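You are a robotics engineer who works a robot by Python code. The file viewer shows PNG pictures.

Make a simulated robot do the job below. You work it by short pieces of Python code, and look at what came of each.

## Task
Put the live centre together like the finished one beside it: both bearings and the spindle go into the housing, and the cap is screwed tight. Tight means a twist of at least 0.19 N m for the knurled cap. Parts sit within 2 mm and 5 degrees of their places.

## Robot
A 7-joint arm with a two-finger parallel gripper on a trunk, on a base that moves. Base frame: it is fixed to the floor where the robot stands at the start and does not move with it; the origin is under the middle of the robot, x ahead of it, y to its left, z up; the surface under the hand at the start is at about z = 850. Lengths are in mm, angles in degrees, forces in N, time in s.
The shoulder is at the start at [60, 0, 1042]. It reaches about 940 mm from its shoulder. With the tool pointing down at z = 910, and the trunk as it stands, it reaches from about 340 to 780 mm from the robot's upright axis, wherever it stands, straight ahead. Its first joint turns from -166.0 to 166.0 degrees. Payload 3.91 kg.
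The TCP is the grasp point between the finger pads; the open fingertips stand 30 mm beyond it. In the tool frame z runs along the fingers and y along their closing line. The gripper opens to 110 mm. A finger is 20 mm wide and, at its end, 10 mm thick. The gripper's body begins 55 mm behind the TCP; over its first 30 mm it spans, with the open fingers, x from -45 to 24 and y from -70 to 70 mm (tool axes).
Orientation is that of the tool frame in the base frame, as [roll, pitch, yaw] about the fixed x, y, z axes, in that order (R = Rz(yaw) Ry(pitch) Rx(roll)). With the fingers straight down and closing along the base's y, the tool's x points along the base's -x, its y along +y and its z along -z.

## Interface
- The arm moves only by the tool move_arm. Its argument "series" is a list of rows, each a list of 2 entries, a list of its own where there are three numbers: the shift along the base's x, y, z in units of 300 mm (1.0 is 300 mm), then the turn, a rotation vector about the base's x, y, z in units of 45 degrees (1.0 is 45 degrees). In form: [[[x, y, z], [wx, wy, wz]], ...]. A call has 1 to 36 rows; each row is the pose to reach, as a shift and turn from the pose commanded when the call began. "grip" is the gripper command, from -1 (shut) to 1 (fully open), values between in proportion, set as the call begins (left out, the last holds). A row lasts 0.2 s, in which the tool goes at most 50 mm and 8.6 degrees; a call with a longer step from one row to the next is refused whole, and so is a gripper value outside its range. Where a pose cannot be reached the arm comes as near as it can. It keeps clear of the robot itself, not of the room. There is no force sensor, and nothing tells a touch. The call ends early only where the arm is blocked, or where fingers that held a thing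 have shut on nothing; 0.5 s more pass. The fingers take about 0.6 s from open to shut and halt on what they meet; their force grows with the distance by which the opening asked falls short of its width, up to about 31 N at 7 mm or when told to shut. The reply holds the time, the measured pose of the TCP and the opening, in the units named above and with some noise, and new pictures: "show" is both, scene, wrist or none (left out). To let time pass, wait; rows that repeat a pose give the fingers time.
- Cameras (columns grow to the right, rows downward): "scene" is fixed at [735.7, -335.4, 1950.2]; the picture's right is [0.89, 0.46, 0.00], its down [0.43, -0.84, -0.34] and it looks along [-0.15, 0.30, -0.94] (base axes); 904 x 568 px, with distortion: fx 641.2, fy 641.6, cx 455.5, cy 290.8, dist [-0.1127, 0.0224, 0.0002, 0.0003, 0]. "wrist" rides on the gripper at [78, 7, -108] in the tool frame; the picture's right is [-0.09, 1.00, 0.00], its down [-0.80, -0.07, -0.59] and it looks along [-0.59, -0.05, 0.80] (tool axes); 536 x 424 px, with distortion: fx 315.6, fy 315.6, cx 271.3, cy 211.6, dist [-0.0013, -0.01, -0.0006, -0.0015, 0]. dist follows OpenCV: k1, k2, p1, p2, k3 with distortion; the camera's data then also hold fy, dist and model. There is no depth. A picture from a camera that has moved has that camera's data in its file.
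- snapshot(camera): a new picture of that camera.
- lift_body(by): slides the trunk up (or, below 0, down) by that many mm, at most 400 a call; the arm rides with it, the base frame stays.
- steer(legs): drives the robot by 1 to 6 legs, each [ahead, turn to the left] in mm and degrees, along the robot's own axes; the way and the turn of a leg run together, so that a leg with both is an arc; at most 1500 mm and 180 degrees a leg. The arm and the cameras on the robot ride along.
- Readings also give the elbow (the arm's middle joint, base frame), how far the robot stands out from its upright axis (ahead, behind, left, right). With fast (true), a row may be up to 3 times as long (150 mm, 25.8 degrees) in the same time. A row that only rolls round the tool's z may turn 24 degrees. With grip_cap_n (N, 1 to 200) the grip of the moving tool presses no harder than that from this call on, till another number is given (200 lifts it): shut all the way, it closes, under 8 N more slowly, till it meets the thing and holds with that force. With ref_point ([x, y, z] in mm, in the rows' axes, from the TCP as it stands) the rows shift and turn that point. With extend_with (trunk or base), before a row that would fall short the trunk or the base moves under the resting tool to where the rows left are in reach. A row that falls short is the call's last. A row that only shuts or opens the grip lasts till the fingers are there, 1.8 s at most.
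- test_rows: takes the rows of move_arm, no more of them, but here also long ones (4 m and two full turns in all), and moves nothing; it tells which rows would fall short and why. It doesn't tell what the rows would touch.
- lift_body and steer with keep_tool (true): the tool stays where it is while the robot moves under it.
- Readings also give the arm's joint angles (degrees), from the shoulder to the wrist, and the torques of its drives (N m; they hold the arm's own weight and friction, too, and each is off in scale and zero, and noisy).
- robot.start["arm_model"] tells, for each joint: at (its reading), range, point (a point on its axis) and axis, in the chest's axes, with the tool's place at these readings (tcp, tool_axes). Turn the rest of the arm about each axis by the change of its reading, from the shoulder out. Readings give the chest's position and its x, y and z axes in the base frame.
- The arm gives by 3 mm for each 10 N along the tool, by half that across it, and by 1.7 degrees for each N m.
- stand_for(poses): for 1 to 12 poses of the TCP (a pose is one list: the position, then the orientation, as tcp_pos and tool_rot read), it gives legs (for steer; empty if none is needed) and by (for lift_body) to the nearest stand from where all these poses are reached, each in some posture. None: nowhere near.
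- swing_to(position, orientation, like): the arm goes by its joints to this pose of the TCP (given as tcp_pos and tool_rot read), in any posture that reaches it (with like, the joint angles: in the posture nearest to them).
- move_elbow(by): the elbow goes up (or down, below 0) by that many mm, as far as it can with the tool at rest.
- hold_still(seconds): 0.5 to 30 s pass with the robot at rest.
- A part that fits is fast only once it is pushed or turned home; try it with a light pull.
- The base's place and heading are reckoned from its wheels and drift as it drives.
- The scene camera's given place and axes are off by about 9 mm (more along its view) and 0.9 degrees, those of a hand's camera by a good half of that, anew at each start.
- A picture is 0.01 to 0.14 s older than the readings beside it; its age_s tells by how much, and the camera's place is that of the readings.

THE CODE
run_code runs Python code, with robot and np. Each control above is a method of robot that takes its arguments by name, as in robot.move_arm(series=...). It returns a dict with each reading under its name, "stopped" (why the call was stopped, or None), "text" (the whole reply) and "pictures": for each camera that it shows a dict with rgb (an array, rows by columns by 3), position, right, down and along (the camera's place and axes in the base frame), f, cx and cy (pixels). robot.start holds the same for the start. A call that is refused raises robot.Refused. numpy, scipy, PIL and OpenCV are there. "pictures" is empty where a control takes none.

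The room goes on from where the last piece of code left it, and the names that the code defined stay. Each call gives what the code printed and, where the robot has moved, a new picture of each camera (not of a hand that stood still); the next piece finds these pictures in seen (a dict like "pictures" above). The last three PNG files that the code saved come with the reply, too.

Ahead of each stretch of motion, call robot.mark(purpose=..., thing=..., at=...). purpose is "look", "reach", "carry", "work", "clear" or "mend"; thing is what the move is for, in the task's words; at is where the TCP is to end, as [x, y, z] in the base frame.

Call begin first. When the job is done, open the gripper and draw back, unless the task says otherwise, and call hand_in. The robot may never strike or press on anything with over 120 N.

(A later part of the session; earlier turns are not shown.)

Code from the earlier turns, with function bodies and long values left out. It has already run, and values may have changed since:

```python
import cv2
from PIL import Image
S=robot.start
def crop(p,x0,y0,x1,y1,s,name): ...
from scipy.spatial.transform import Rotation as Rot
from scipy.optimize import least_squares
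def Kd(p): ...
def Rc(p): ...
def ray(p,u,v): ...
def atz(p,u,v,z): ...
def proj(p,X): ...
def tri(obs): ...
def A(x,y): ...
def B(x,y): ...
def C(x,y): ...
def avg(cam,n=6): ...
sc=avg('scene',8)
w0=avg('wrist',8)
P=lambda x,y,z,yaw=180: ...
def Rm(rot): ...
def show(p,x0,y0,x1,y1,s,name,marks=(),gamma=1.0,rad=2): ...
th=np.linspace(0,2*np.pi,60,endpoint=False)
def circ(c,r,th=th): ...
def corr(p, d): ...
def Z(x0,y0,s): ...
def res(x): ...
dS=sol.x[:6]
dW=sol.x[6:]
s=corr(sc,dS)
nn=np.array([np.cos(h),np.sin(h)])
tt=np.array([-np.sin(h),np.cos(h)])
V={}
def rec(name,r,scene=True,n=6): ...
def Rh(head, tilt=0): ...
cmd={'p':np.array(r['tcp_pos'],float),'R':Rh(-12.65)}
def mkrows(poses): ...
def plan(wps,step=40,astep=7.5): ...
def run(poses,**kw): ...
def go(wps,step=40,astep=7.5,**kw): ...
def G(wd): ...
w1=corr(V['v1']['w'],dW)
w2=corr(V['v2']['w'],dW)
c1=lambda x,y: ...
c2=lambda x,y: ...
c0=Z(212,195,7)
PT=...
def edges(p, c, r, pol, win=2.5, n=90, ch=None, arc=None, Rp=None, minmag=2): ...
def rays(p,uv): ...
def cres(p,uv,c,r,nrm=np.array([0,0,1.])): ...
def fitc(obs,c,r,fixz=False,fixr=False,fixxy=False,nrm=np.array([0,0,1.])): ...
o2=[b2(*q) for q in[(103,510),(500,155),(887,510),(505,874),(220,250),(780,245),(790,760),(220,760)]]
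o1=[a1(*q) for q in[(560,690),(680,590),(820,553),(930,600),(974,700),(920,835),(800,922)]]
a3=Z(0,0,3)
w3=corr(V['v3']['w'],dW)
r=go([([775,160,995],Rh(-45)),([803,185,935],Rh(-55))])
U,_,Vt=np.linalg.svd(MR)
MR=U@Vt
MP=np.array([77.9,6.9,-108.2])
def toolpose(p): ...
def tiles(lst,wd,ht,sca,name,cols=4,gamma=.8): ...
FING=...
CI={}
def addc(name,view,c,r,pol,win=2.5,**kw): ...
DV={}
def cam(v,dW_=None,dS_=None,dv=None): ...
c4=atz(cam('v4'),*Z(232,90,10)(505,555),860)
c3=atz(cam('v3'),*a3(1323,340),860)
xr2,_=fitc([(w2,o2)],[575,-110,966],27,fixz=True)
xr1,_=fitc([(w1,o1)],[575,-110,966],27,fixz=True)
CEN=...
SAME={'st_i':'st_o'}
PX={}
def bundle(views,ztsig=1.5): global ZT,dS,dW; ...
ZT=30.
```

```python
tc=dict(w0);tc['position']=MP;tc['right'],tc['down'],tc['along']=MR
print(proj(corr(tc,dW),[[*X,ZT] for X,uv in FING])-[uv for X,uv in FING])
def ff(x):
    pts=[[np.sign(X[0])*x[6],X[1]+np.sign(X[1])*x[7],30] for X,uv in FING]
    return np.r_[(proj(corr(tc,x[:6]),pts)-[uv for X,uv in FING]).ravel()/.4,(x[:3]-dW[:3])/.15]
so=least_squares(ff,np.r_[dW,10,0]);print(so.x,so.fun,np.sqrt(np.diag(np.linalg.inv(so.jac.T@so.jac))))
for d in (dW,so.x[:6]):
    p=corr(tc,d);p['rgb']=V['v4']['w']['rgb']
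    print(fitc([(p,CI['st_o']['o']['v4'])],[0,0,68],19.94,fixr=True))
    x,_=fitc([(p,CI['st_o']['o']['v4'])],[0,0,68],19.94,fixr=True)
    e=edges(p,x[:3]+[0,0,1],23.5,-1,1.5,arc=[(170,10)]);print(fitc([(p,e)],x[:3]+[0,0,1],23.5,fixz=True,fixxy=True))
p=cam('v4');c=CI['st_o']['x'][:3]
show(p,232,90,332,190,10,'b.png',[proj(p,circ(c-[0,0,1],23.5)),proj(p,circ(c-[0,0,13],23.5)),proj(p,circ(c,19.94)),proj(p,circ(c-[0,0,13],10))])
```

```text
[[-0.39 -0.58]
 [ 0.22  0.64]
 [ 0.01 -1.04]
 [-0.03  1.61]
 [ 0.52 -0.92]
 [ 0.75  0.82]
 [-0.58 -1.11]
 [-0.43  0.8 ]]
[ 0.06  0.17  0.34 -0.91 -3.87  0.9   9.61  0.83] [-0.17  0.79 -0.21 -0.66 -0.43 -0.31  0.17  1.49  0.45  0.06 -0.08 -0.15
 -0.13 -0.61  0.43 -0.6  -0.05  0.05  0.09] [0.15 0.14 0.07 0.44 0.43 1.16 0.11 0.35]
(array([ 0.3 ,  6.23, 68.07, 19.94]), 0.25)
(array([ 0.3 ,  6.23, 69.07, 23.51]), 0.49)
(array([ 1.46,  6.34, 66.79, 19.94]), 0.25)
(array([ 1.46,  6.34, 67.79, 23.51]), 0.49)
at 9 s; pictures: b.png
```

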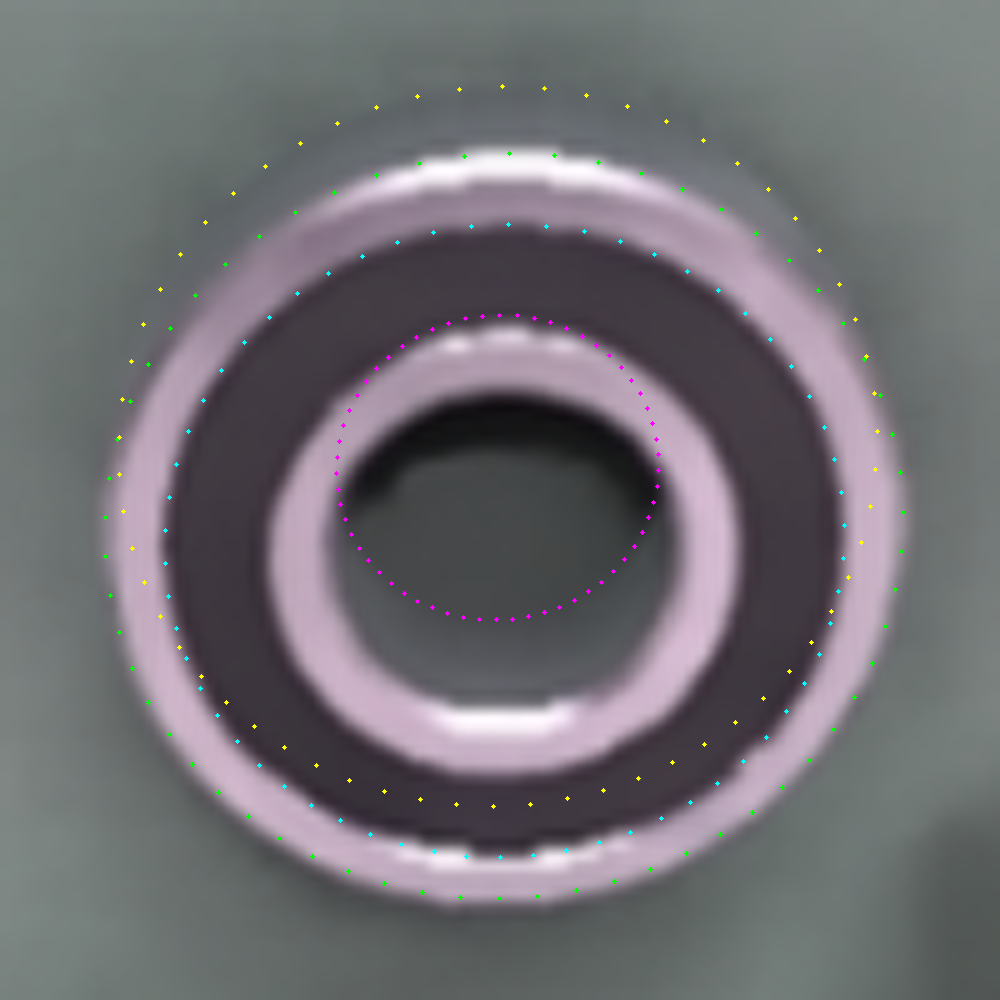

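```python
from scipy.spatial.transform import Slerp
def smooth(wps,vmax=42,amax=7.5,acc=14,vend=1.5,hold=0,dec=None):
    # polyline with eased start and end; speeds in mm per row
    dec=acc*.6 if dec is None else dec
    Ps=[cmd['p']];Rs=[cmd['R']]
    for p,R in wps:Ps.append(np.array(p,float));Rs.append(Rs[-1] if R is None else R)
    L=[0]
    for i in range(1,len(Ps)):
        a=np.degrees(Rot.from_matrix(Rs[i]@Rs[i-1].T).magnitude())
        L.append(L[-1]+max(np.linalg.norm(Ps[i]-Ps[i-1]),a*vmax/amax,1e-3))
    for n in range(1,60):
        i=np.arange(n);v=np.minimum(np.minimum(acc*(i+.7),vend+dec*(n-1-i)*np.minimum(1,(n-1-i)/2)),vmax)
        if v.sum()>=L[-1]:break
    sv=np.minimum(np.cumsum(v)/v.sum()*L[-1],L[-1])
    sl=Slerp(L,Rot.from_matrix(Rs));Ps=np.array(Ps)
    out=[(np.array([np.interp(q,L,Ps[:,k]) for k in range(3)]),sl(q).as_matrix()) for q in sv]
    return out+[out[-1]]*hold
def sgo(wps,vmax=42,amax=7.5,acc=14,vend=1.5,hold=0,dec=None,**kw): return run(smooth(wps,vmax,amax,acc,vend,hold,dec),**kw)
r=sgo([([807,186.2,905],None),([807,186.2,886],None)],vmax=14,acc=8,vend=1)
rec('v5',r)
print(toolpose(V['v5']['w'])[0])
show(V['v5']['w'],160,110,400,270,6,'a.png')
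```

```text
t 11.3 cmd [807.  186.2 886. ] tcp [808.6, 184.8, 885.7] [-180.0, -0.1, 125.1] w 71.9 
  q [-35.0, 42.4, -12.2, 91.0, 11.2, 47.8, 60.8] 
  tau [0.13, -20.57, -1.48, -6.36, 0.11, 0.0, 0.07] trunk [-487.0, 123.0]
[807.33 184.68 885.4 ]
at 11 s; pictures: scene, wrist, a.png
```

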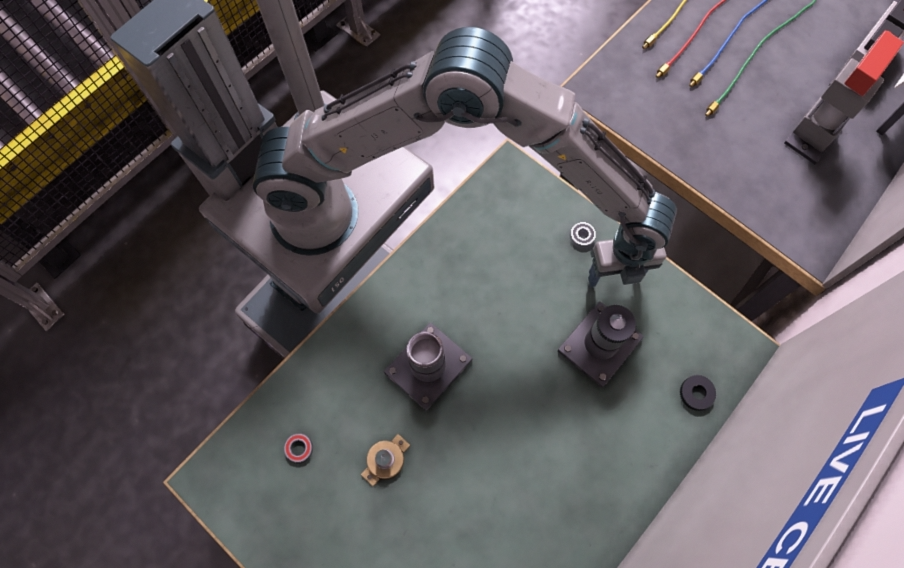

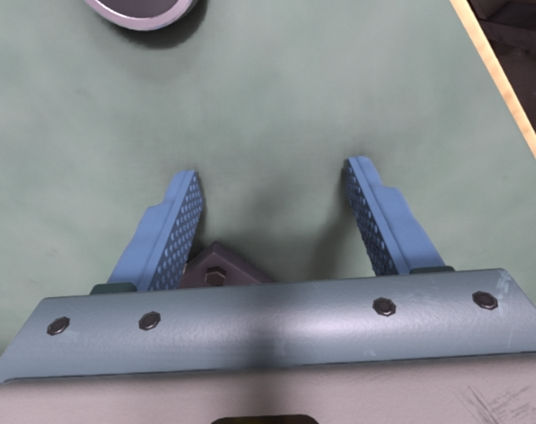

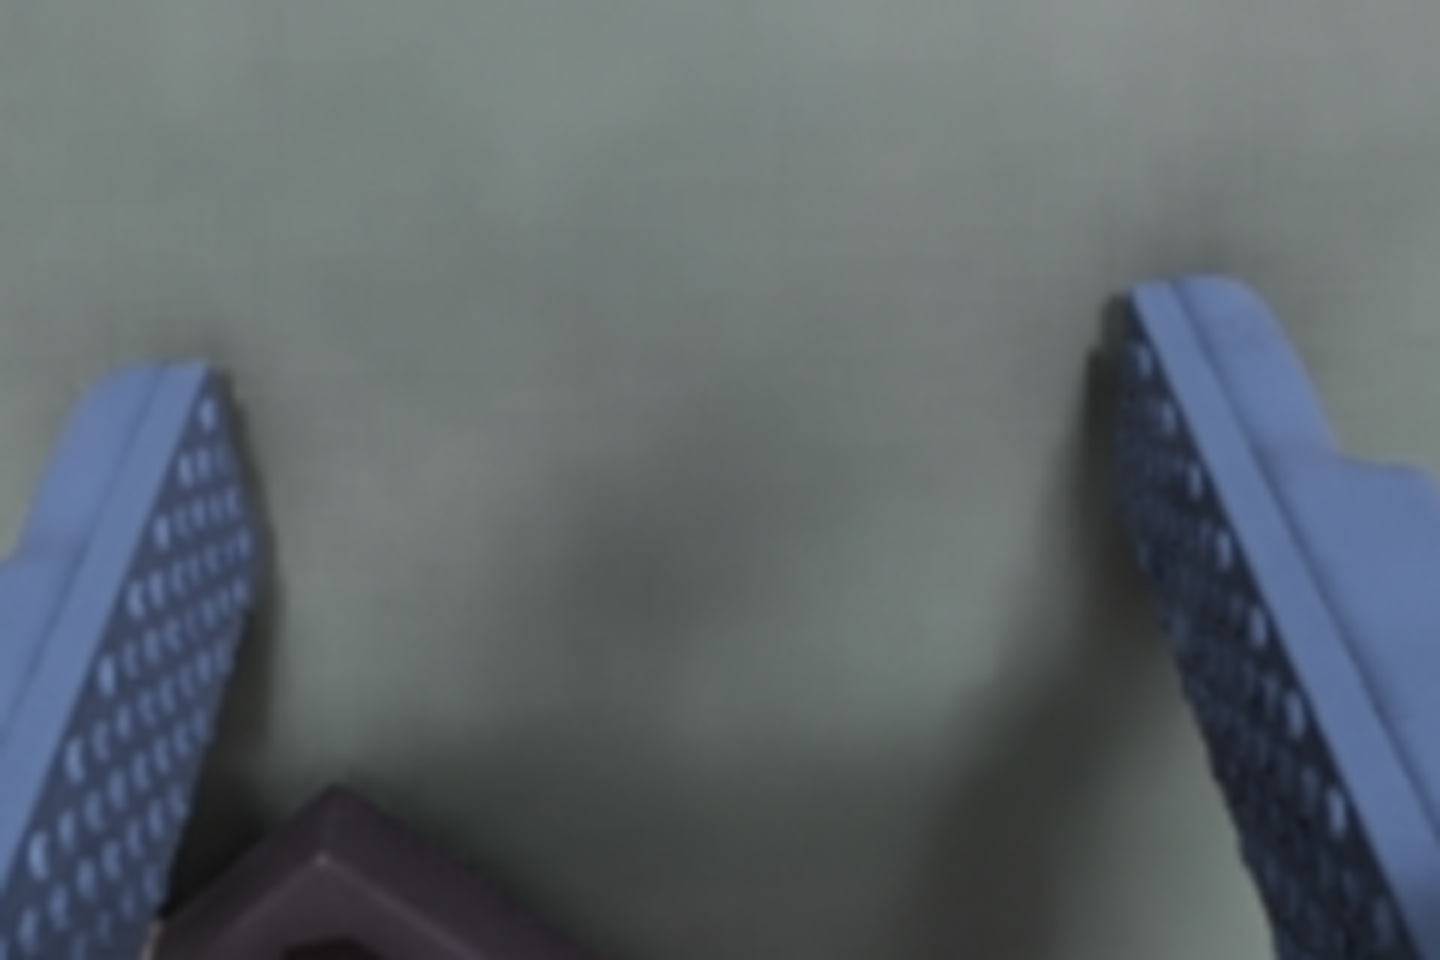

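```python
s5=corr(V['v5']['s'],dS)
c=atz(s5,583,234,861.5)
x,e=fitc([(s5,edges(s5,c,23.5,-1,2))],c,23.5,fixz=True);x,e=fitc([(s5,edges(s5,x[:3],23.5,-1,1.2))],c,23.5,fixz=True);print(x,e)
ST=x[:3]
tiles([(sc,540,200),(V['v5']['s'],540,200)],200,230,4,'a.png',cols=2)
tiles([(sc,270,310),(V['v5']['s'],270,310)],220,190,4,'b.png',cols=2)
p=cam('v5');show(p,0,0,536,310,3,'c.png',[proj(p,circ(ST,23.5))])
print(ST[:2]@nn,ST[:2]@tt)
```

```text
[726.19 238.37 861.5   23.6 ] 0.17
639.7510789114007 418.1997064748482
at 11 s; pictures: a.png, b.png, c.png
```

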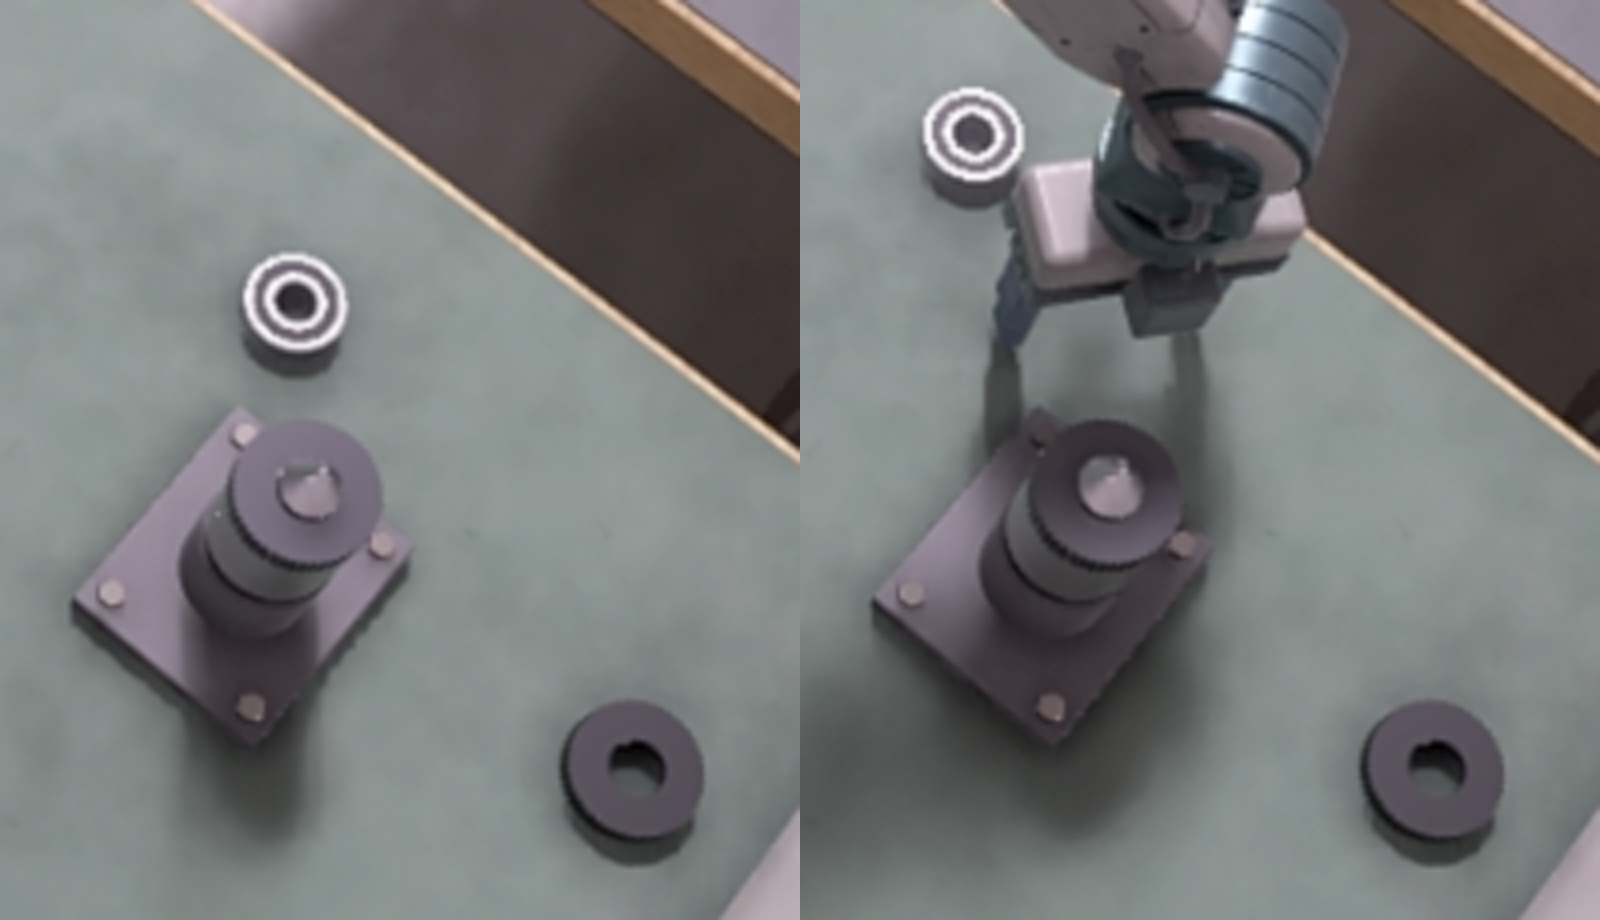

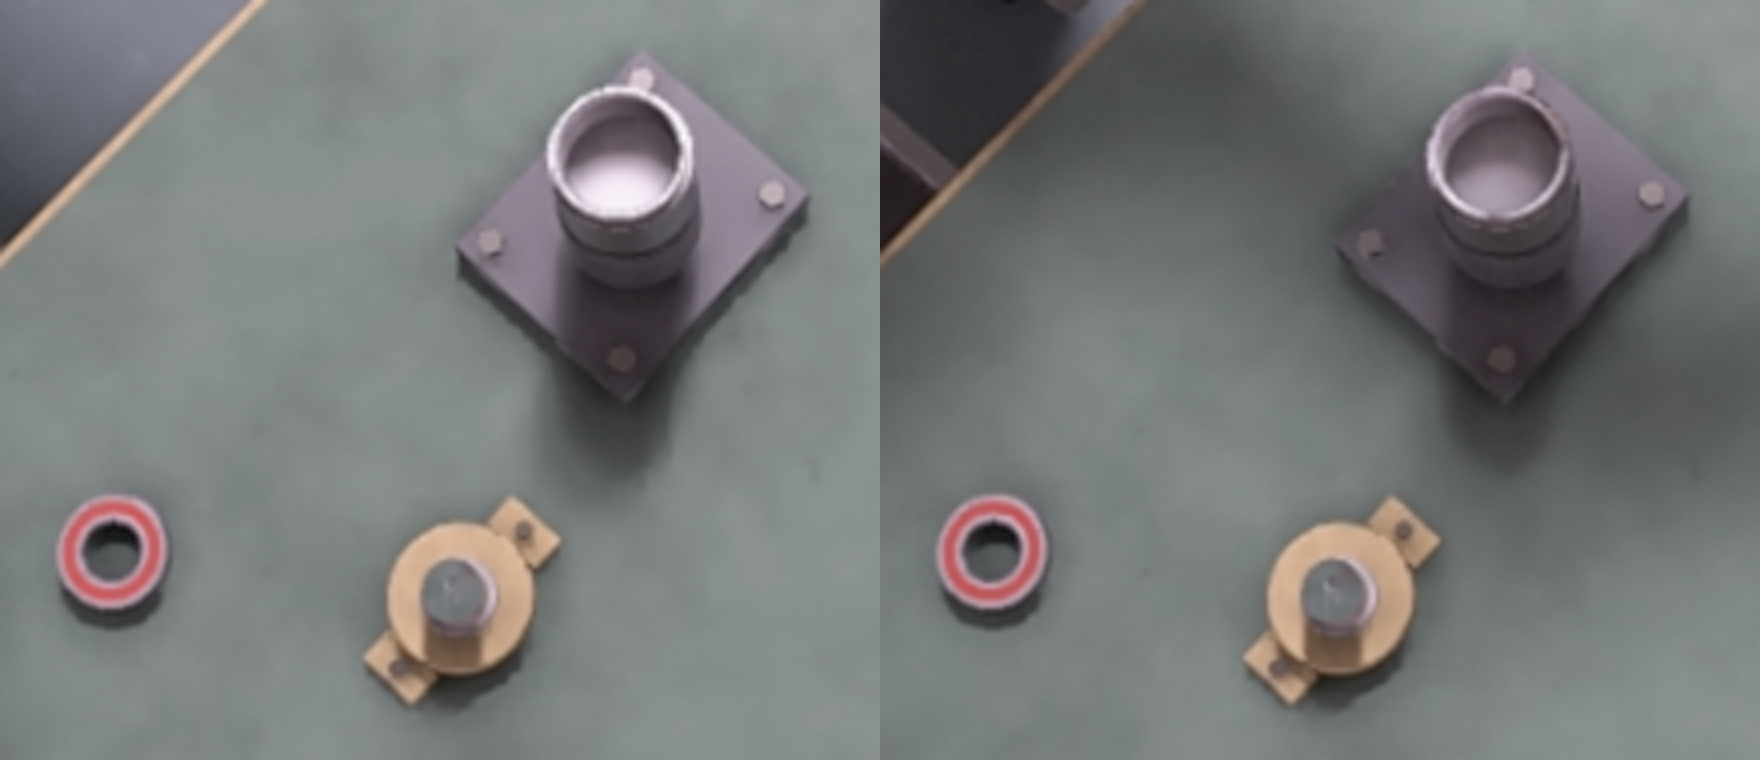

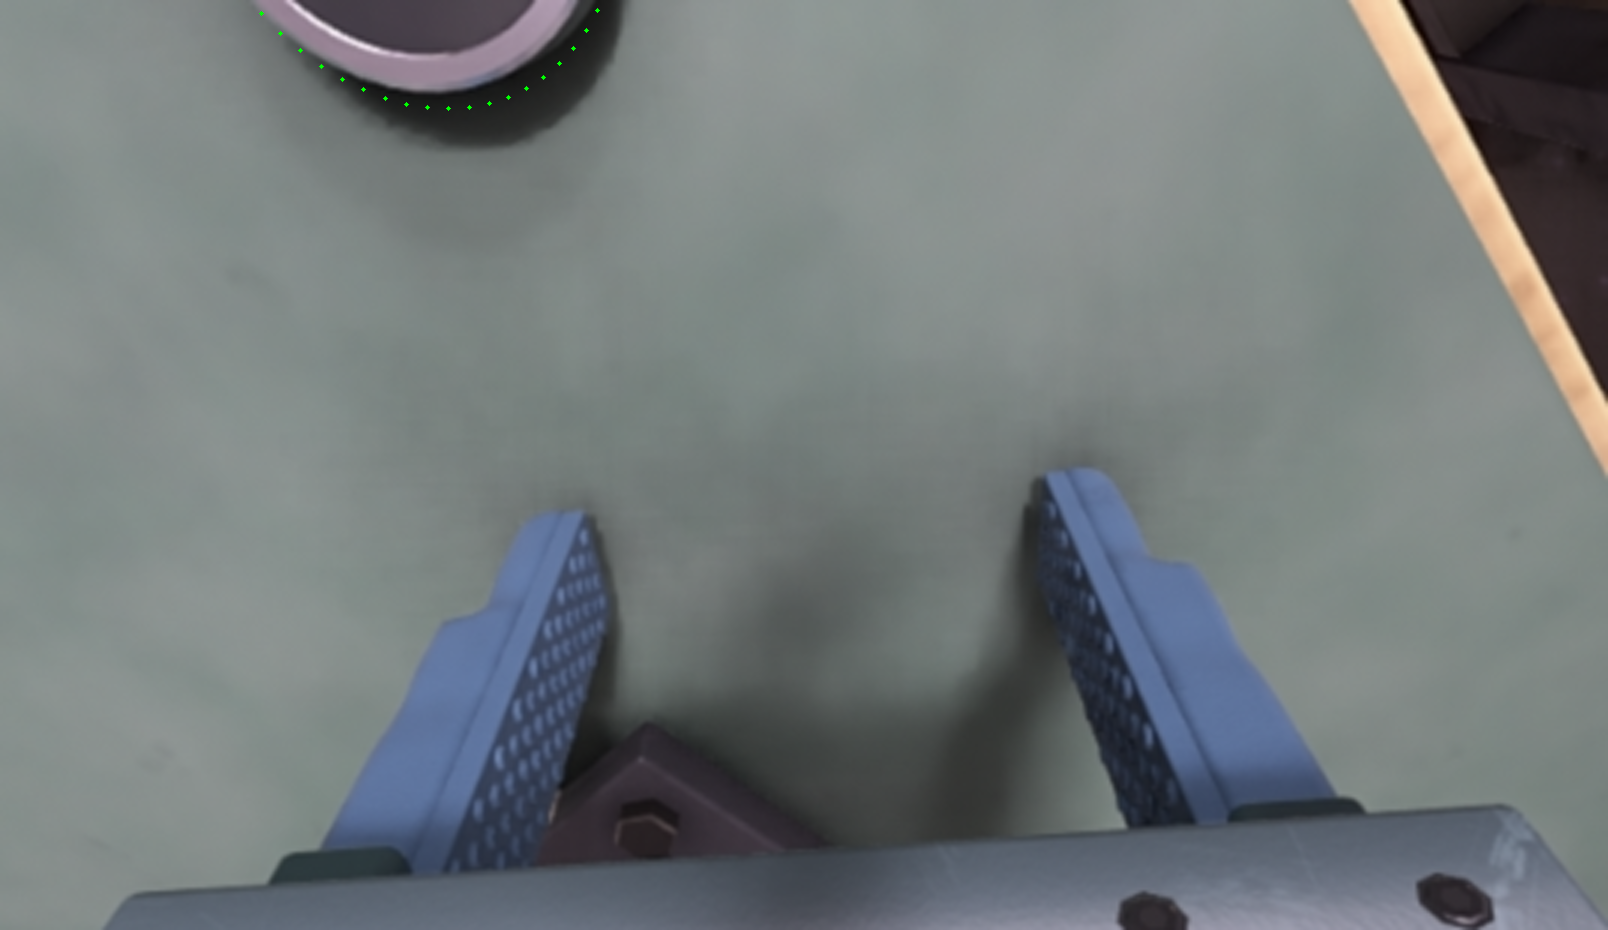

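```python
robot.mark(purpose='mend',thing='steel bearing (it has shifted)',at=[725,239.5,886])
r=sgo([([785,201,903],Rh(-52)),([755,220,910],Rh(-35)),([725,239.5,903],Rh(-15))],vmax=30,acc=12,vend=1)
rec('v6',r)
print(toolpose(V['v6']['w'])[0])
show(V['v6']['w'],160,110,400,270,6,'a.png')
```

```text
t 13.4 cmd [725.  239.5 903. ] tcp [725.9, 239.2, 903.5] [-179.9, 0.1, 165.1] w 71.9 
  q [-37.3, 33.0, -2.7, 104.4, 1.9, 42.6, 35.9] 
  tau [0.41, -18.41, -0.32, -5.66, 0.04, 0.13, 0.04] trunk [-487.0, 123.0]
[726.74 240.69 902.16]
at 13 s; pictures: scene, wrist, a.png
```

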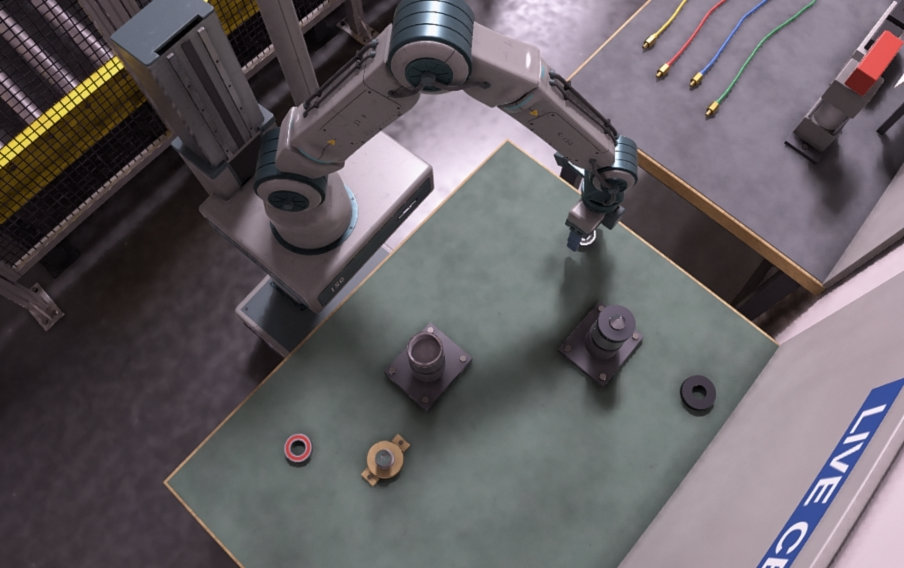

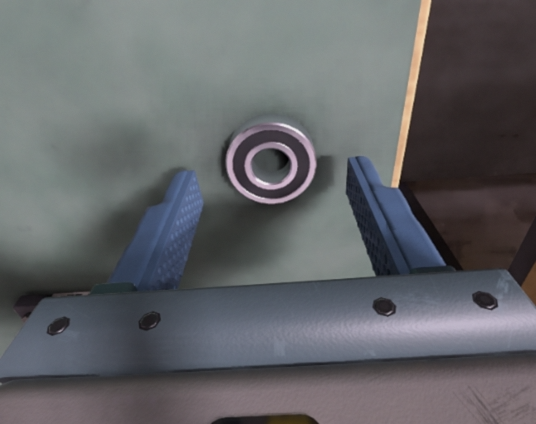

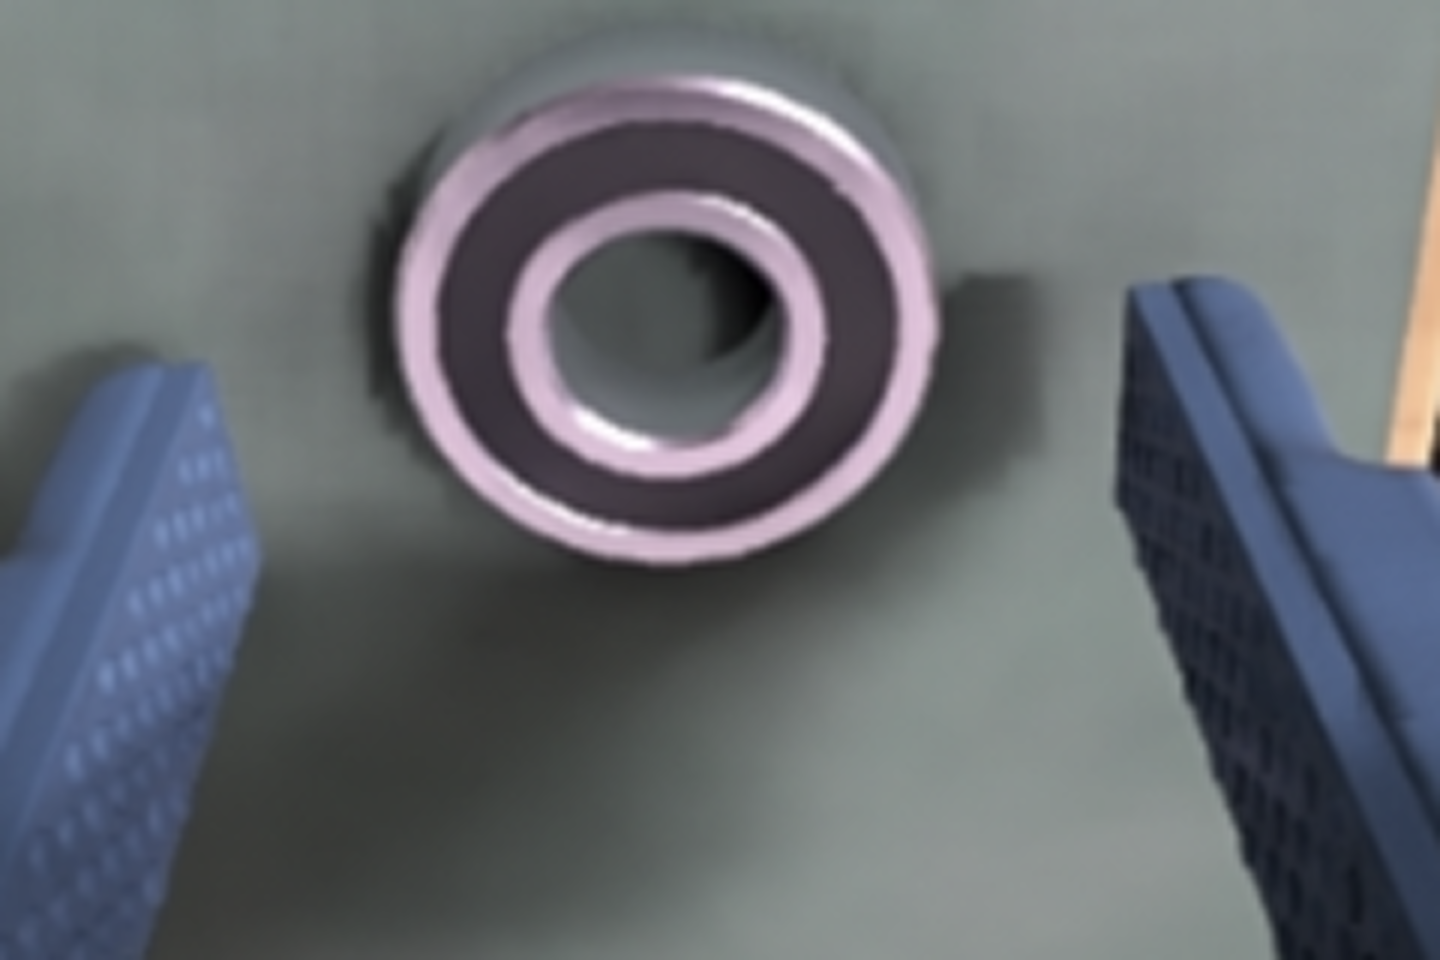

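```python
dT=np.array([0.06,0.17,0.34,-0.91,-3.87,1.5])
def tcam(pic):
    p=corr(tc,dT);p['rgb']=pic['rgb'];return p
def meas(p,uv,z,r,pol,win=3,fixr=True,**kw):
    c=atz(p,*uv,z) if len(uv)==2 else np.array(uv,float)
    x=np.r_[c,r]
    for wn in (win,1.5,1.2):
        e=edges(p,x[:3],x[3],pol,wn,**kw);x,er=fitc([(p,e)],x[:3],x[3],fixr=fixr,fixz=not fixr)
    return x,er,e
p=tcam(V['v6']['w']);uv=Z(160,110,6)(667,338)
print(meas(p,uv,40,19.94,1)[:2],meas(p,uv,40,13.88,-1)[:2])
```

```text
(array([ 2.11, -0.25, 41.18, 19.94]), 0.27) (array([ 1.62, -0.34, 41.9 , 13.88]), 0.29)
at 13 s; pictures: none, as the robot has not moved
```

```python
robot.mark(purpose='reach',thing='steel bearing',at=[724,240,885.2])
r=sgo([([724,240,885.2],None)],vmax=10,acc=8,vend=1,grip=G(62))
rec('v7',r,scene=False)
p=tcam(V['v7']['w']);x,er,e=meas(p,[0.3,0,23.6],None,19.94,1,4);print(x,er,len(e))
if er<.5 and len(e)>60 and abs(x[0])<2.5 and abs(x[1])<3:
    r=run([(cmd['p'],cmd['R'])],grip=-1)
    rec('v8',r,scene=False)
    p=tcam(V['v8']['w']);x,er,e=meas(p,[x[0],0,x[2]],None,19.94,1,3);print(x,er,len(e))
    show(p,190,120,360,270,7,'a.png',[e])
```

```text
t 14.4 cmd [724.  240.  885.2] tcp [724.7, 241.1, 885.8] [-179.8, 0.0, 165.0] w 62.2 
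  q [-37.4, 34.7, -2.6, 105.0, 2.0, 40.3, 36.0] 
  tau [0.41, -18.21, -0.46, -5.96, 0.08, -0.03, 0.02] trunk [-487.0, 123.0]
[ 0.22 -0.89 23.11 19.94] 0.31 90
t 15.4 cmd [724.  240.  885.2] tcp [725.2, 240.9, 885.5] [-179.8, 0.0, 165.1] w 46.3 
  q [-37.4, 34.8, -2.6, 104.9, 2.0, 40.3, 36.0] 
  tau [0.24, -18.64, -0.07, -5.6, 0.1, -0.03, 0.09] trunk [-487.0, 123.0]
[ 0.74 -0.04 22.92 19.94] 0.3 90
at 15 s; pictures: scene, wrist, a.png
```

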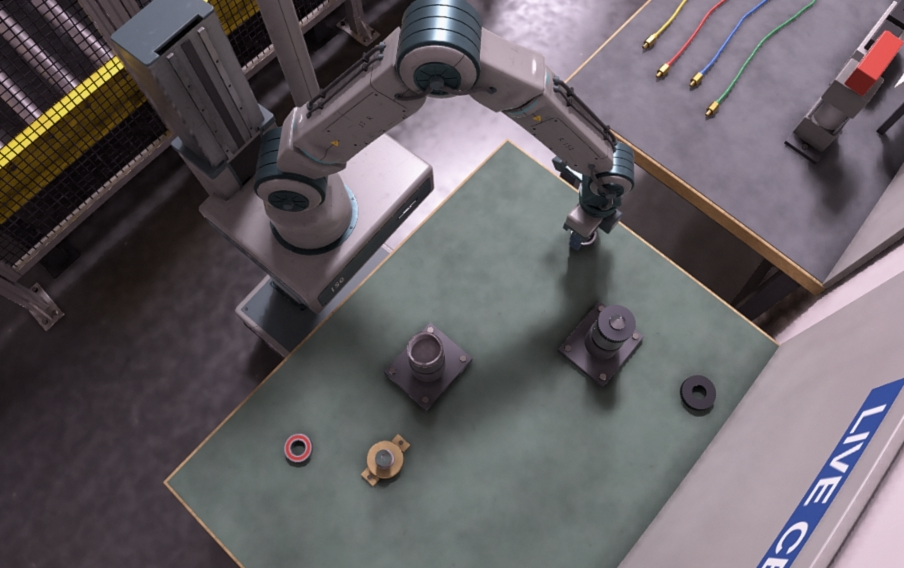

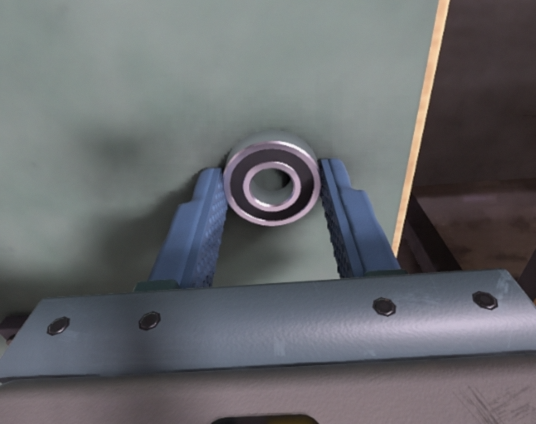

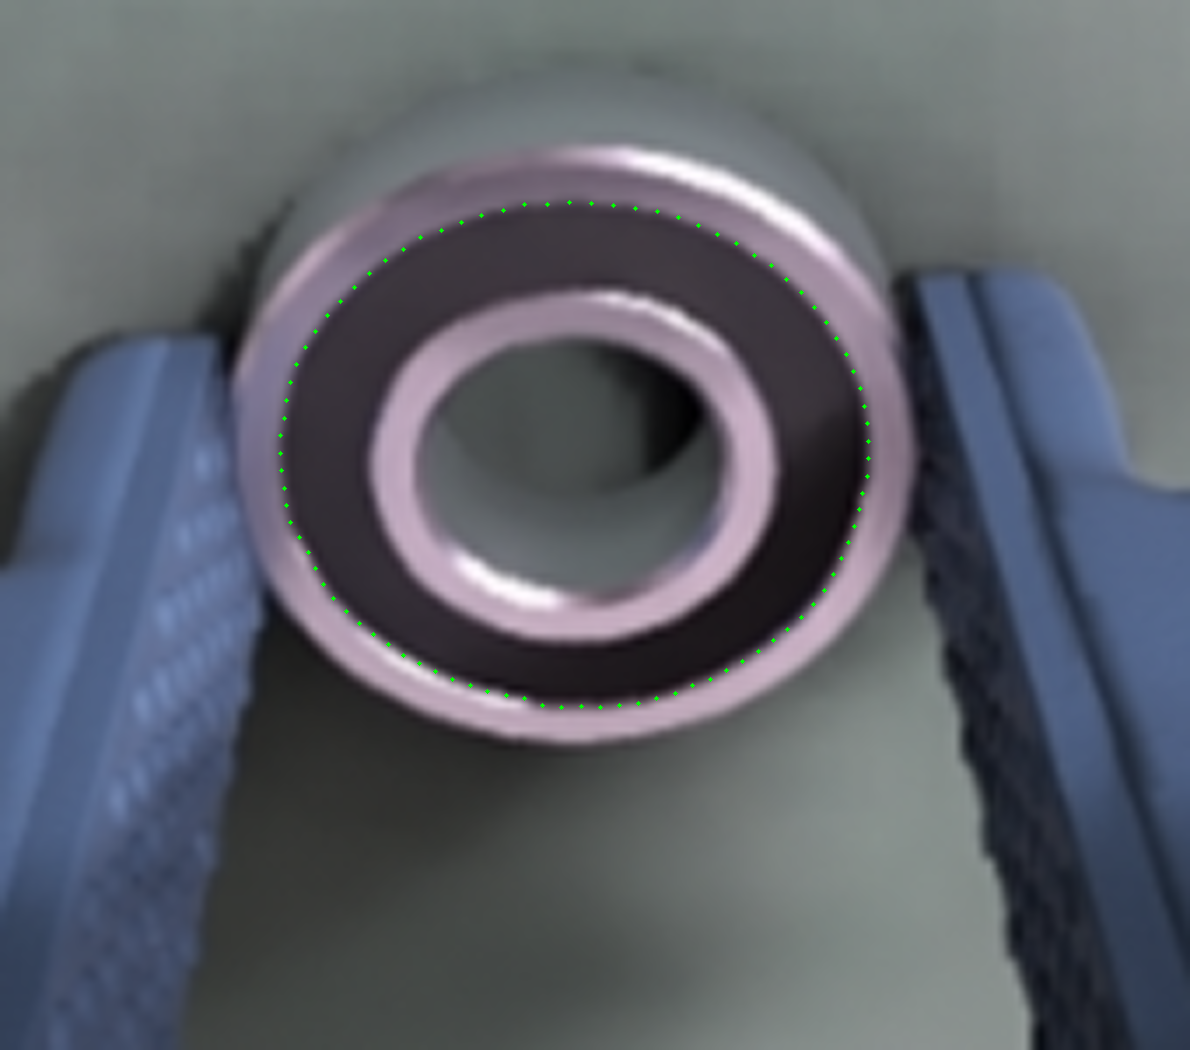

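```python
robot.mark(purpose='carry',thing='steel bearing into the housing',at=[580,-109.5,1002])
r=sgo([([722,236,915],None),([700,185,975],None),([660,85,1025],None),([610,-35,1042],None),([579.5,-110,1030],None)],vmax=42,acc=12,vend=1)
rec('v9',r)
print(toolpose(V['v9']['w'])[0])
p=tcam(V['v9']['w']);x,er,e=meas(p,x[:3],None,19.94,1,3);print(x,er,len(e))
q=cam('v9')
show(q,180,20,370,240,5,'a.png',[proj(q,circ(CI['rim_o']['x'][:3],26.63)),proj(q,[PX[k] for k in('b1','b2','b3','b4')])])
```

```text
t 18.8 cmd [ 579.5 -110.  1030. ] tcp [579.2, -110.5, 1030.3] [180.0, 0.0, 165.1] w 46.3 
  q [-6.0, 2.8, -20.1, 125.3, 1.2, 52.0, -12.6] 
  tau [0.36, -9.15, -0.24, -7.31, 0.0, 0.14, 0.1] trunk [-487.0, 123.0]
[ 579.11 -110.43 1029.7 ]
[ 0.64 -0.06 22.99 19.94] 0.31 90
at 19 s; pictures: scene, wrist, a.png
```

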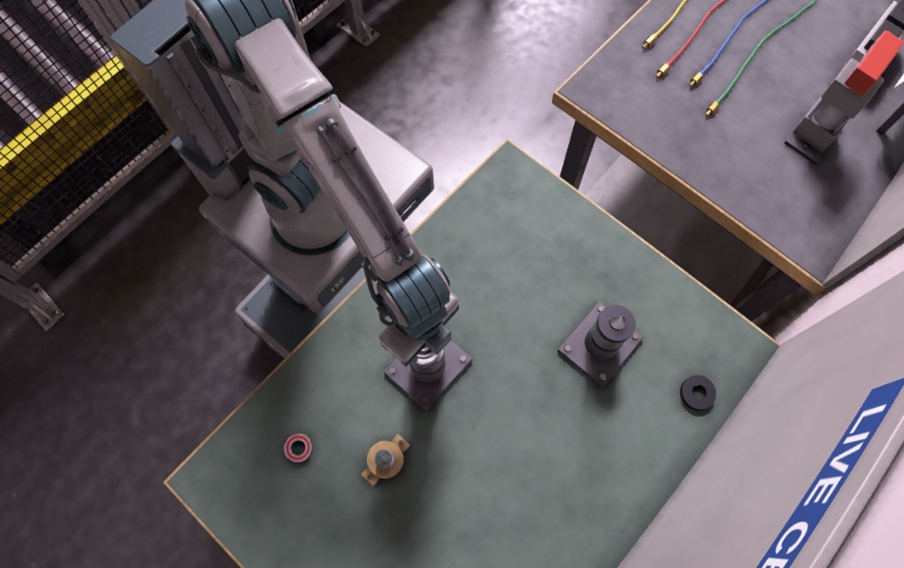

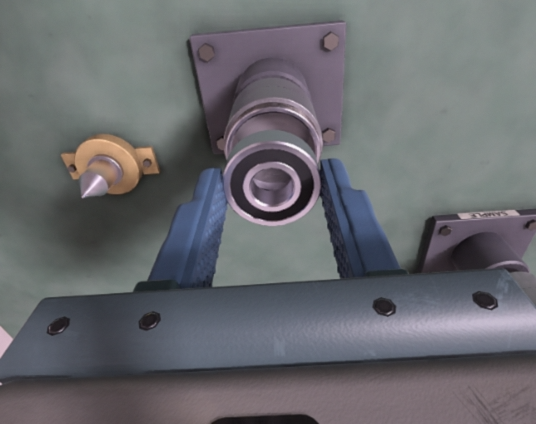

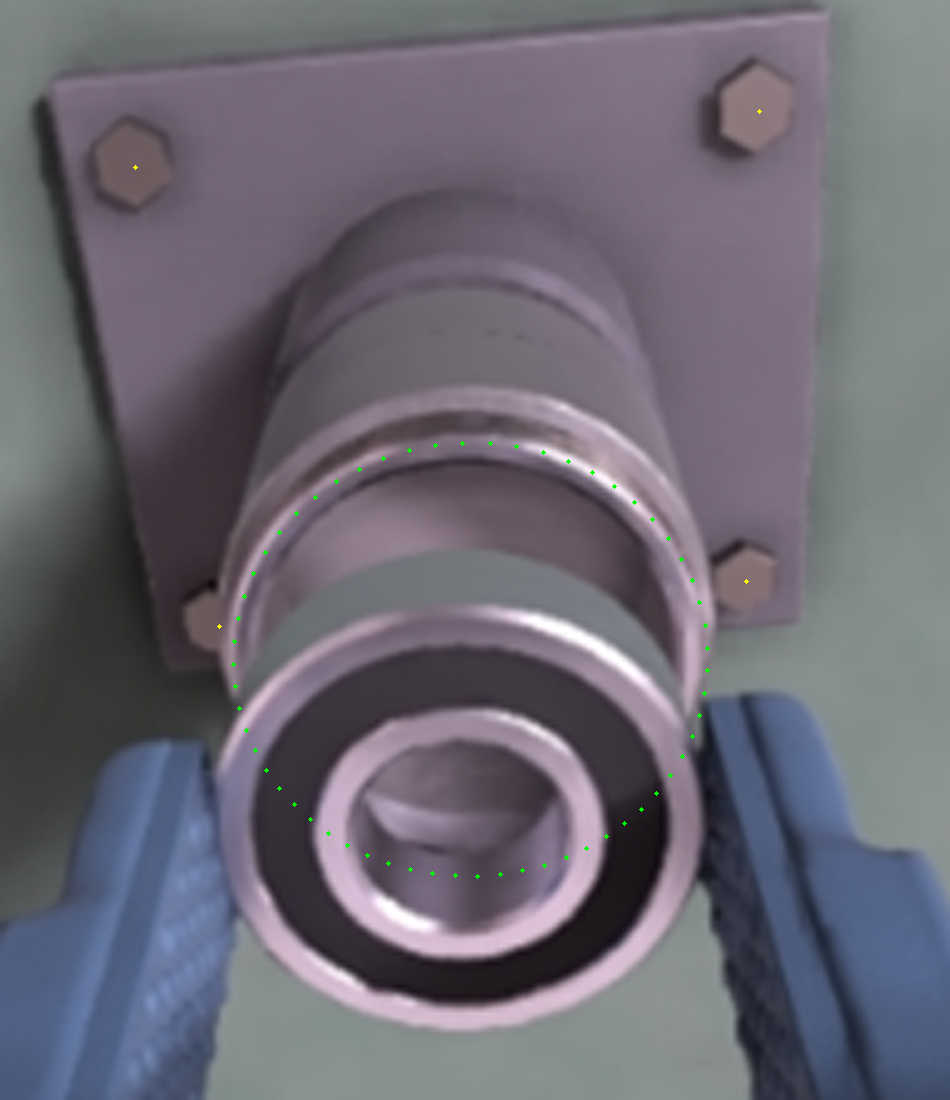

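```python
def rect(p,c,half,res=.1,Rp=None):
    g=np.arange(-half,half+1e-6,res);X,Y=np.meshgrid(g,g)
    E=np.c_[X.ravel(),Y.ravel(),0*X.ravel()]
    if Rp is not None:E=E@Rp.T
    uv=proj(p,E+c).astype(np.float32).reshape(len(g),len(g),2)
    return cv2.remap(p['rgb'],uv[...,0],uv[...,1],cv2.INTER_CUBIC)
a9=Z(180,20,5)
PT['b1']['v9']=a9(132,166);PT['b3']['v9']=a9(756,107);PT['b4']['v9']=a9(745,580)
rows=[]
for k in('b1','b2','b3','b4'):
    row=[]
    for v in('v1','v2','v3','v9','s'):
        p=cam(v);c=atz(p,*PT[k][v],PX[k][2]) if v in PT[k] else PX[k]
        im=rect(p,c,9,.07).copy();im=(255*np.clip(im/190.,0,1)).astype(np.uint8);n=im.shape[0]//2
        hx=np.array([[n+6.6/.07*np.cos(a),n+6.6/.07*np.sin(a)] for a in np.radians(-15.4+60*np.arange(6))]).round().astype(np.int32)
        cv2.polylines(im,[hx],True,(0,255,0) if v in PT[k] else (255,0,0),1);row.append(im)
    rows.append(np.hstack(row))
Image.fromarray(np.vstack(rows)).save('a.png')
c=CI['rim_o']['x'][:3]
ims=[]
for v in('v1','v2','v9'):
    im=rect(cam(v),c,32,.11).copy();n=im.shape[0]//2
    for rr in(26.63,23.5):
        for a in th:cv2.circle(im,(int(round(n+rr/.11*np.cos(a))),int(round(n+rr/.11*np.sin(a)))),1,(0,255,0),-1)
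    ims.append(im)
Image.fromarray(np.hstack(ims)).save('b.png')
show(V['v9']['w'],50,120,170,215,9,'c.png')
```

```text
at 19 s; pictures: a.png, b.png, c.png
```

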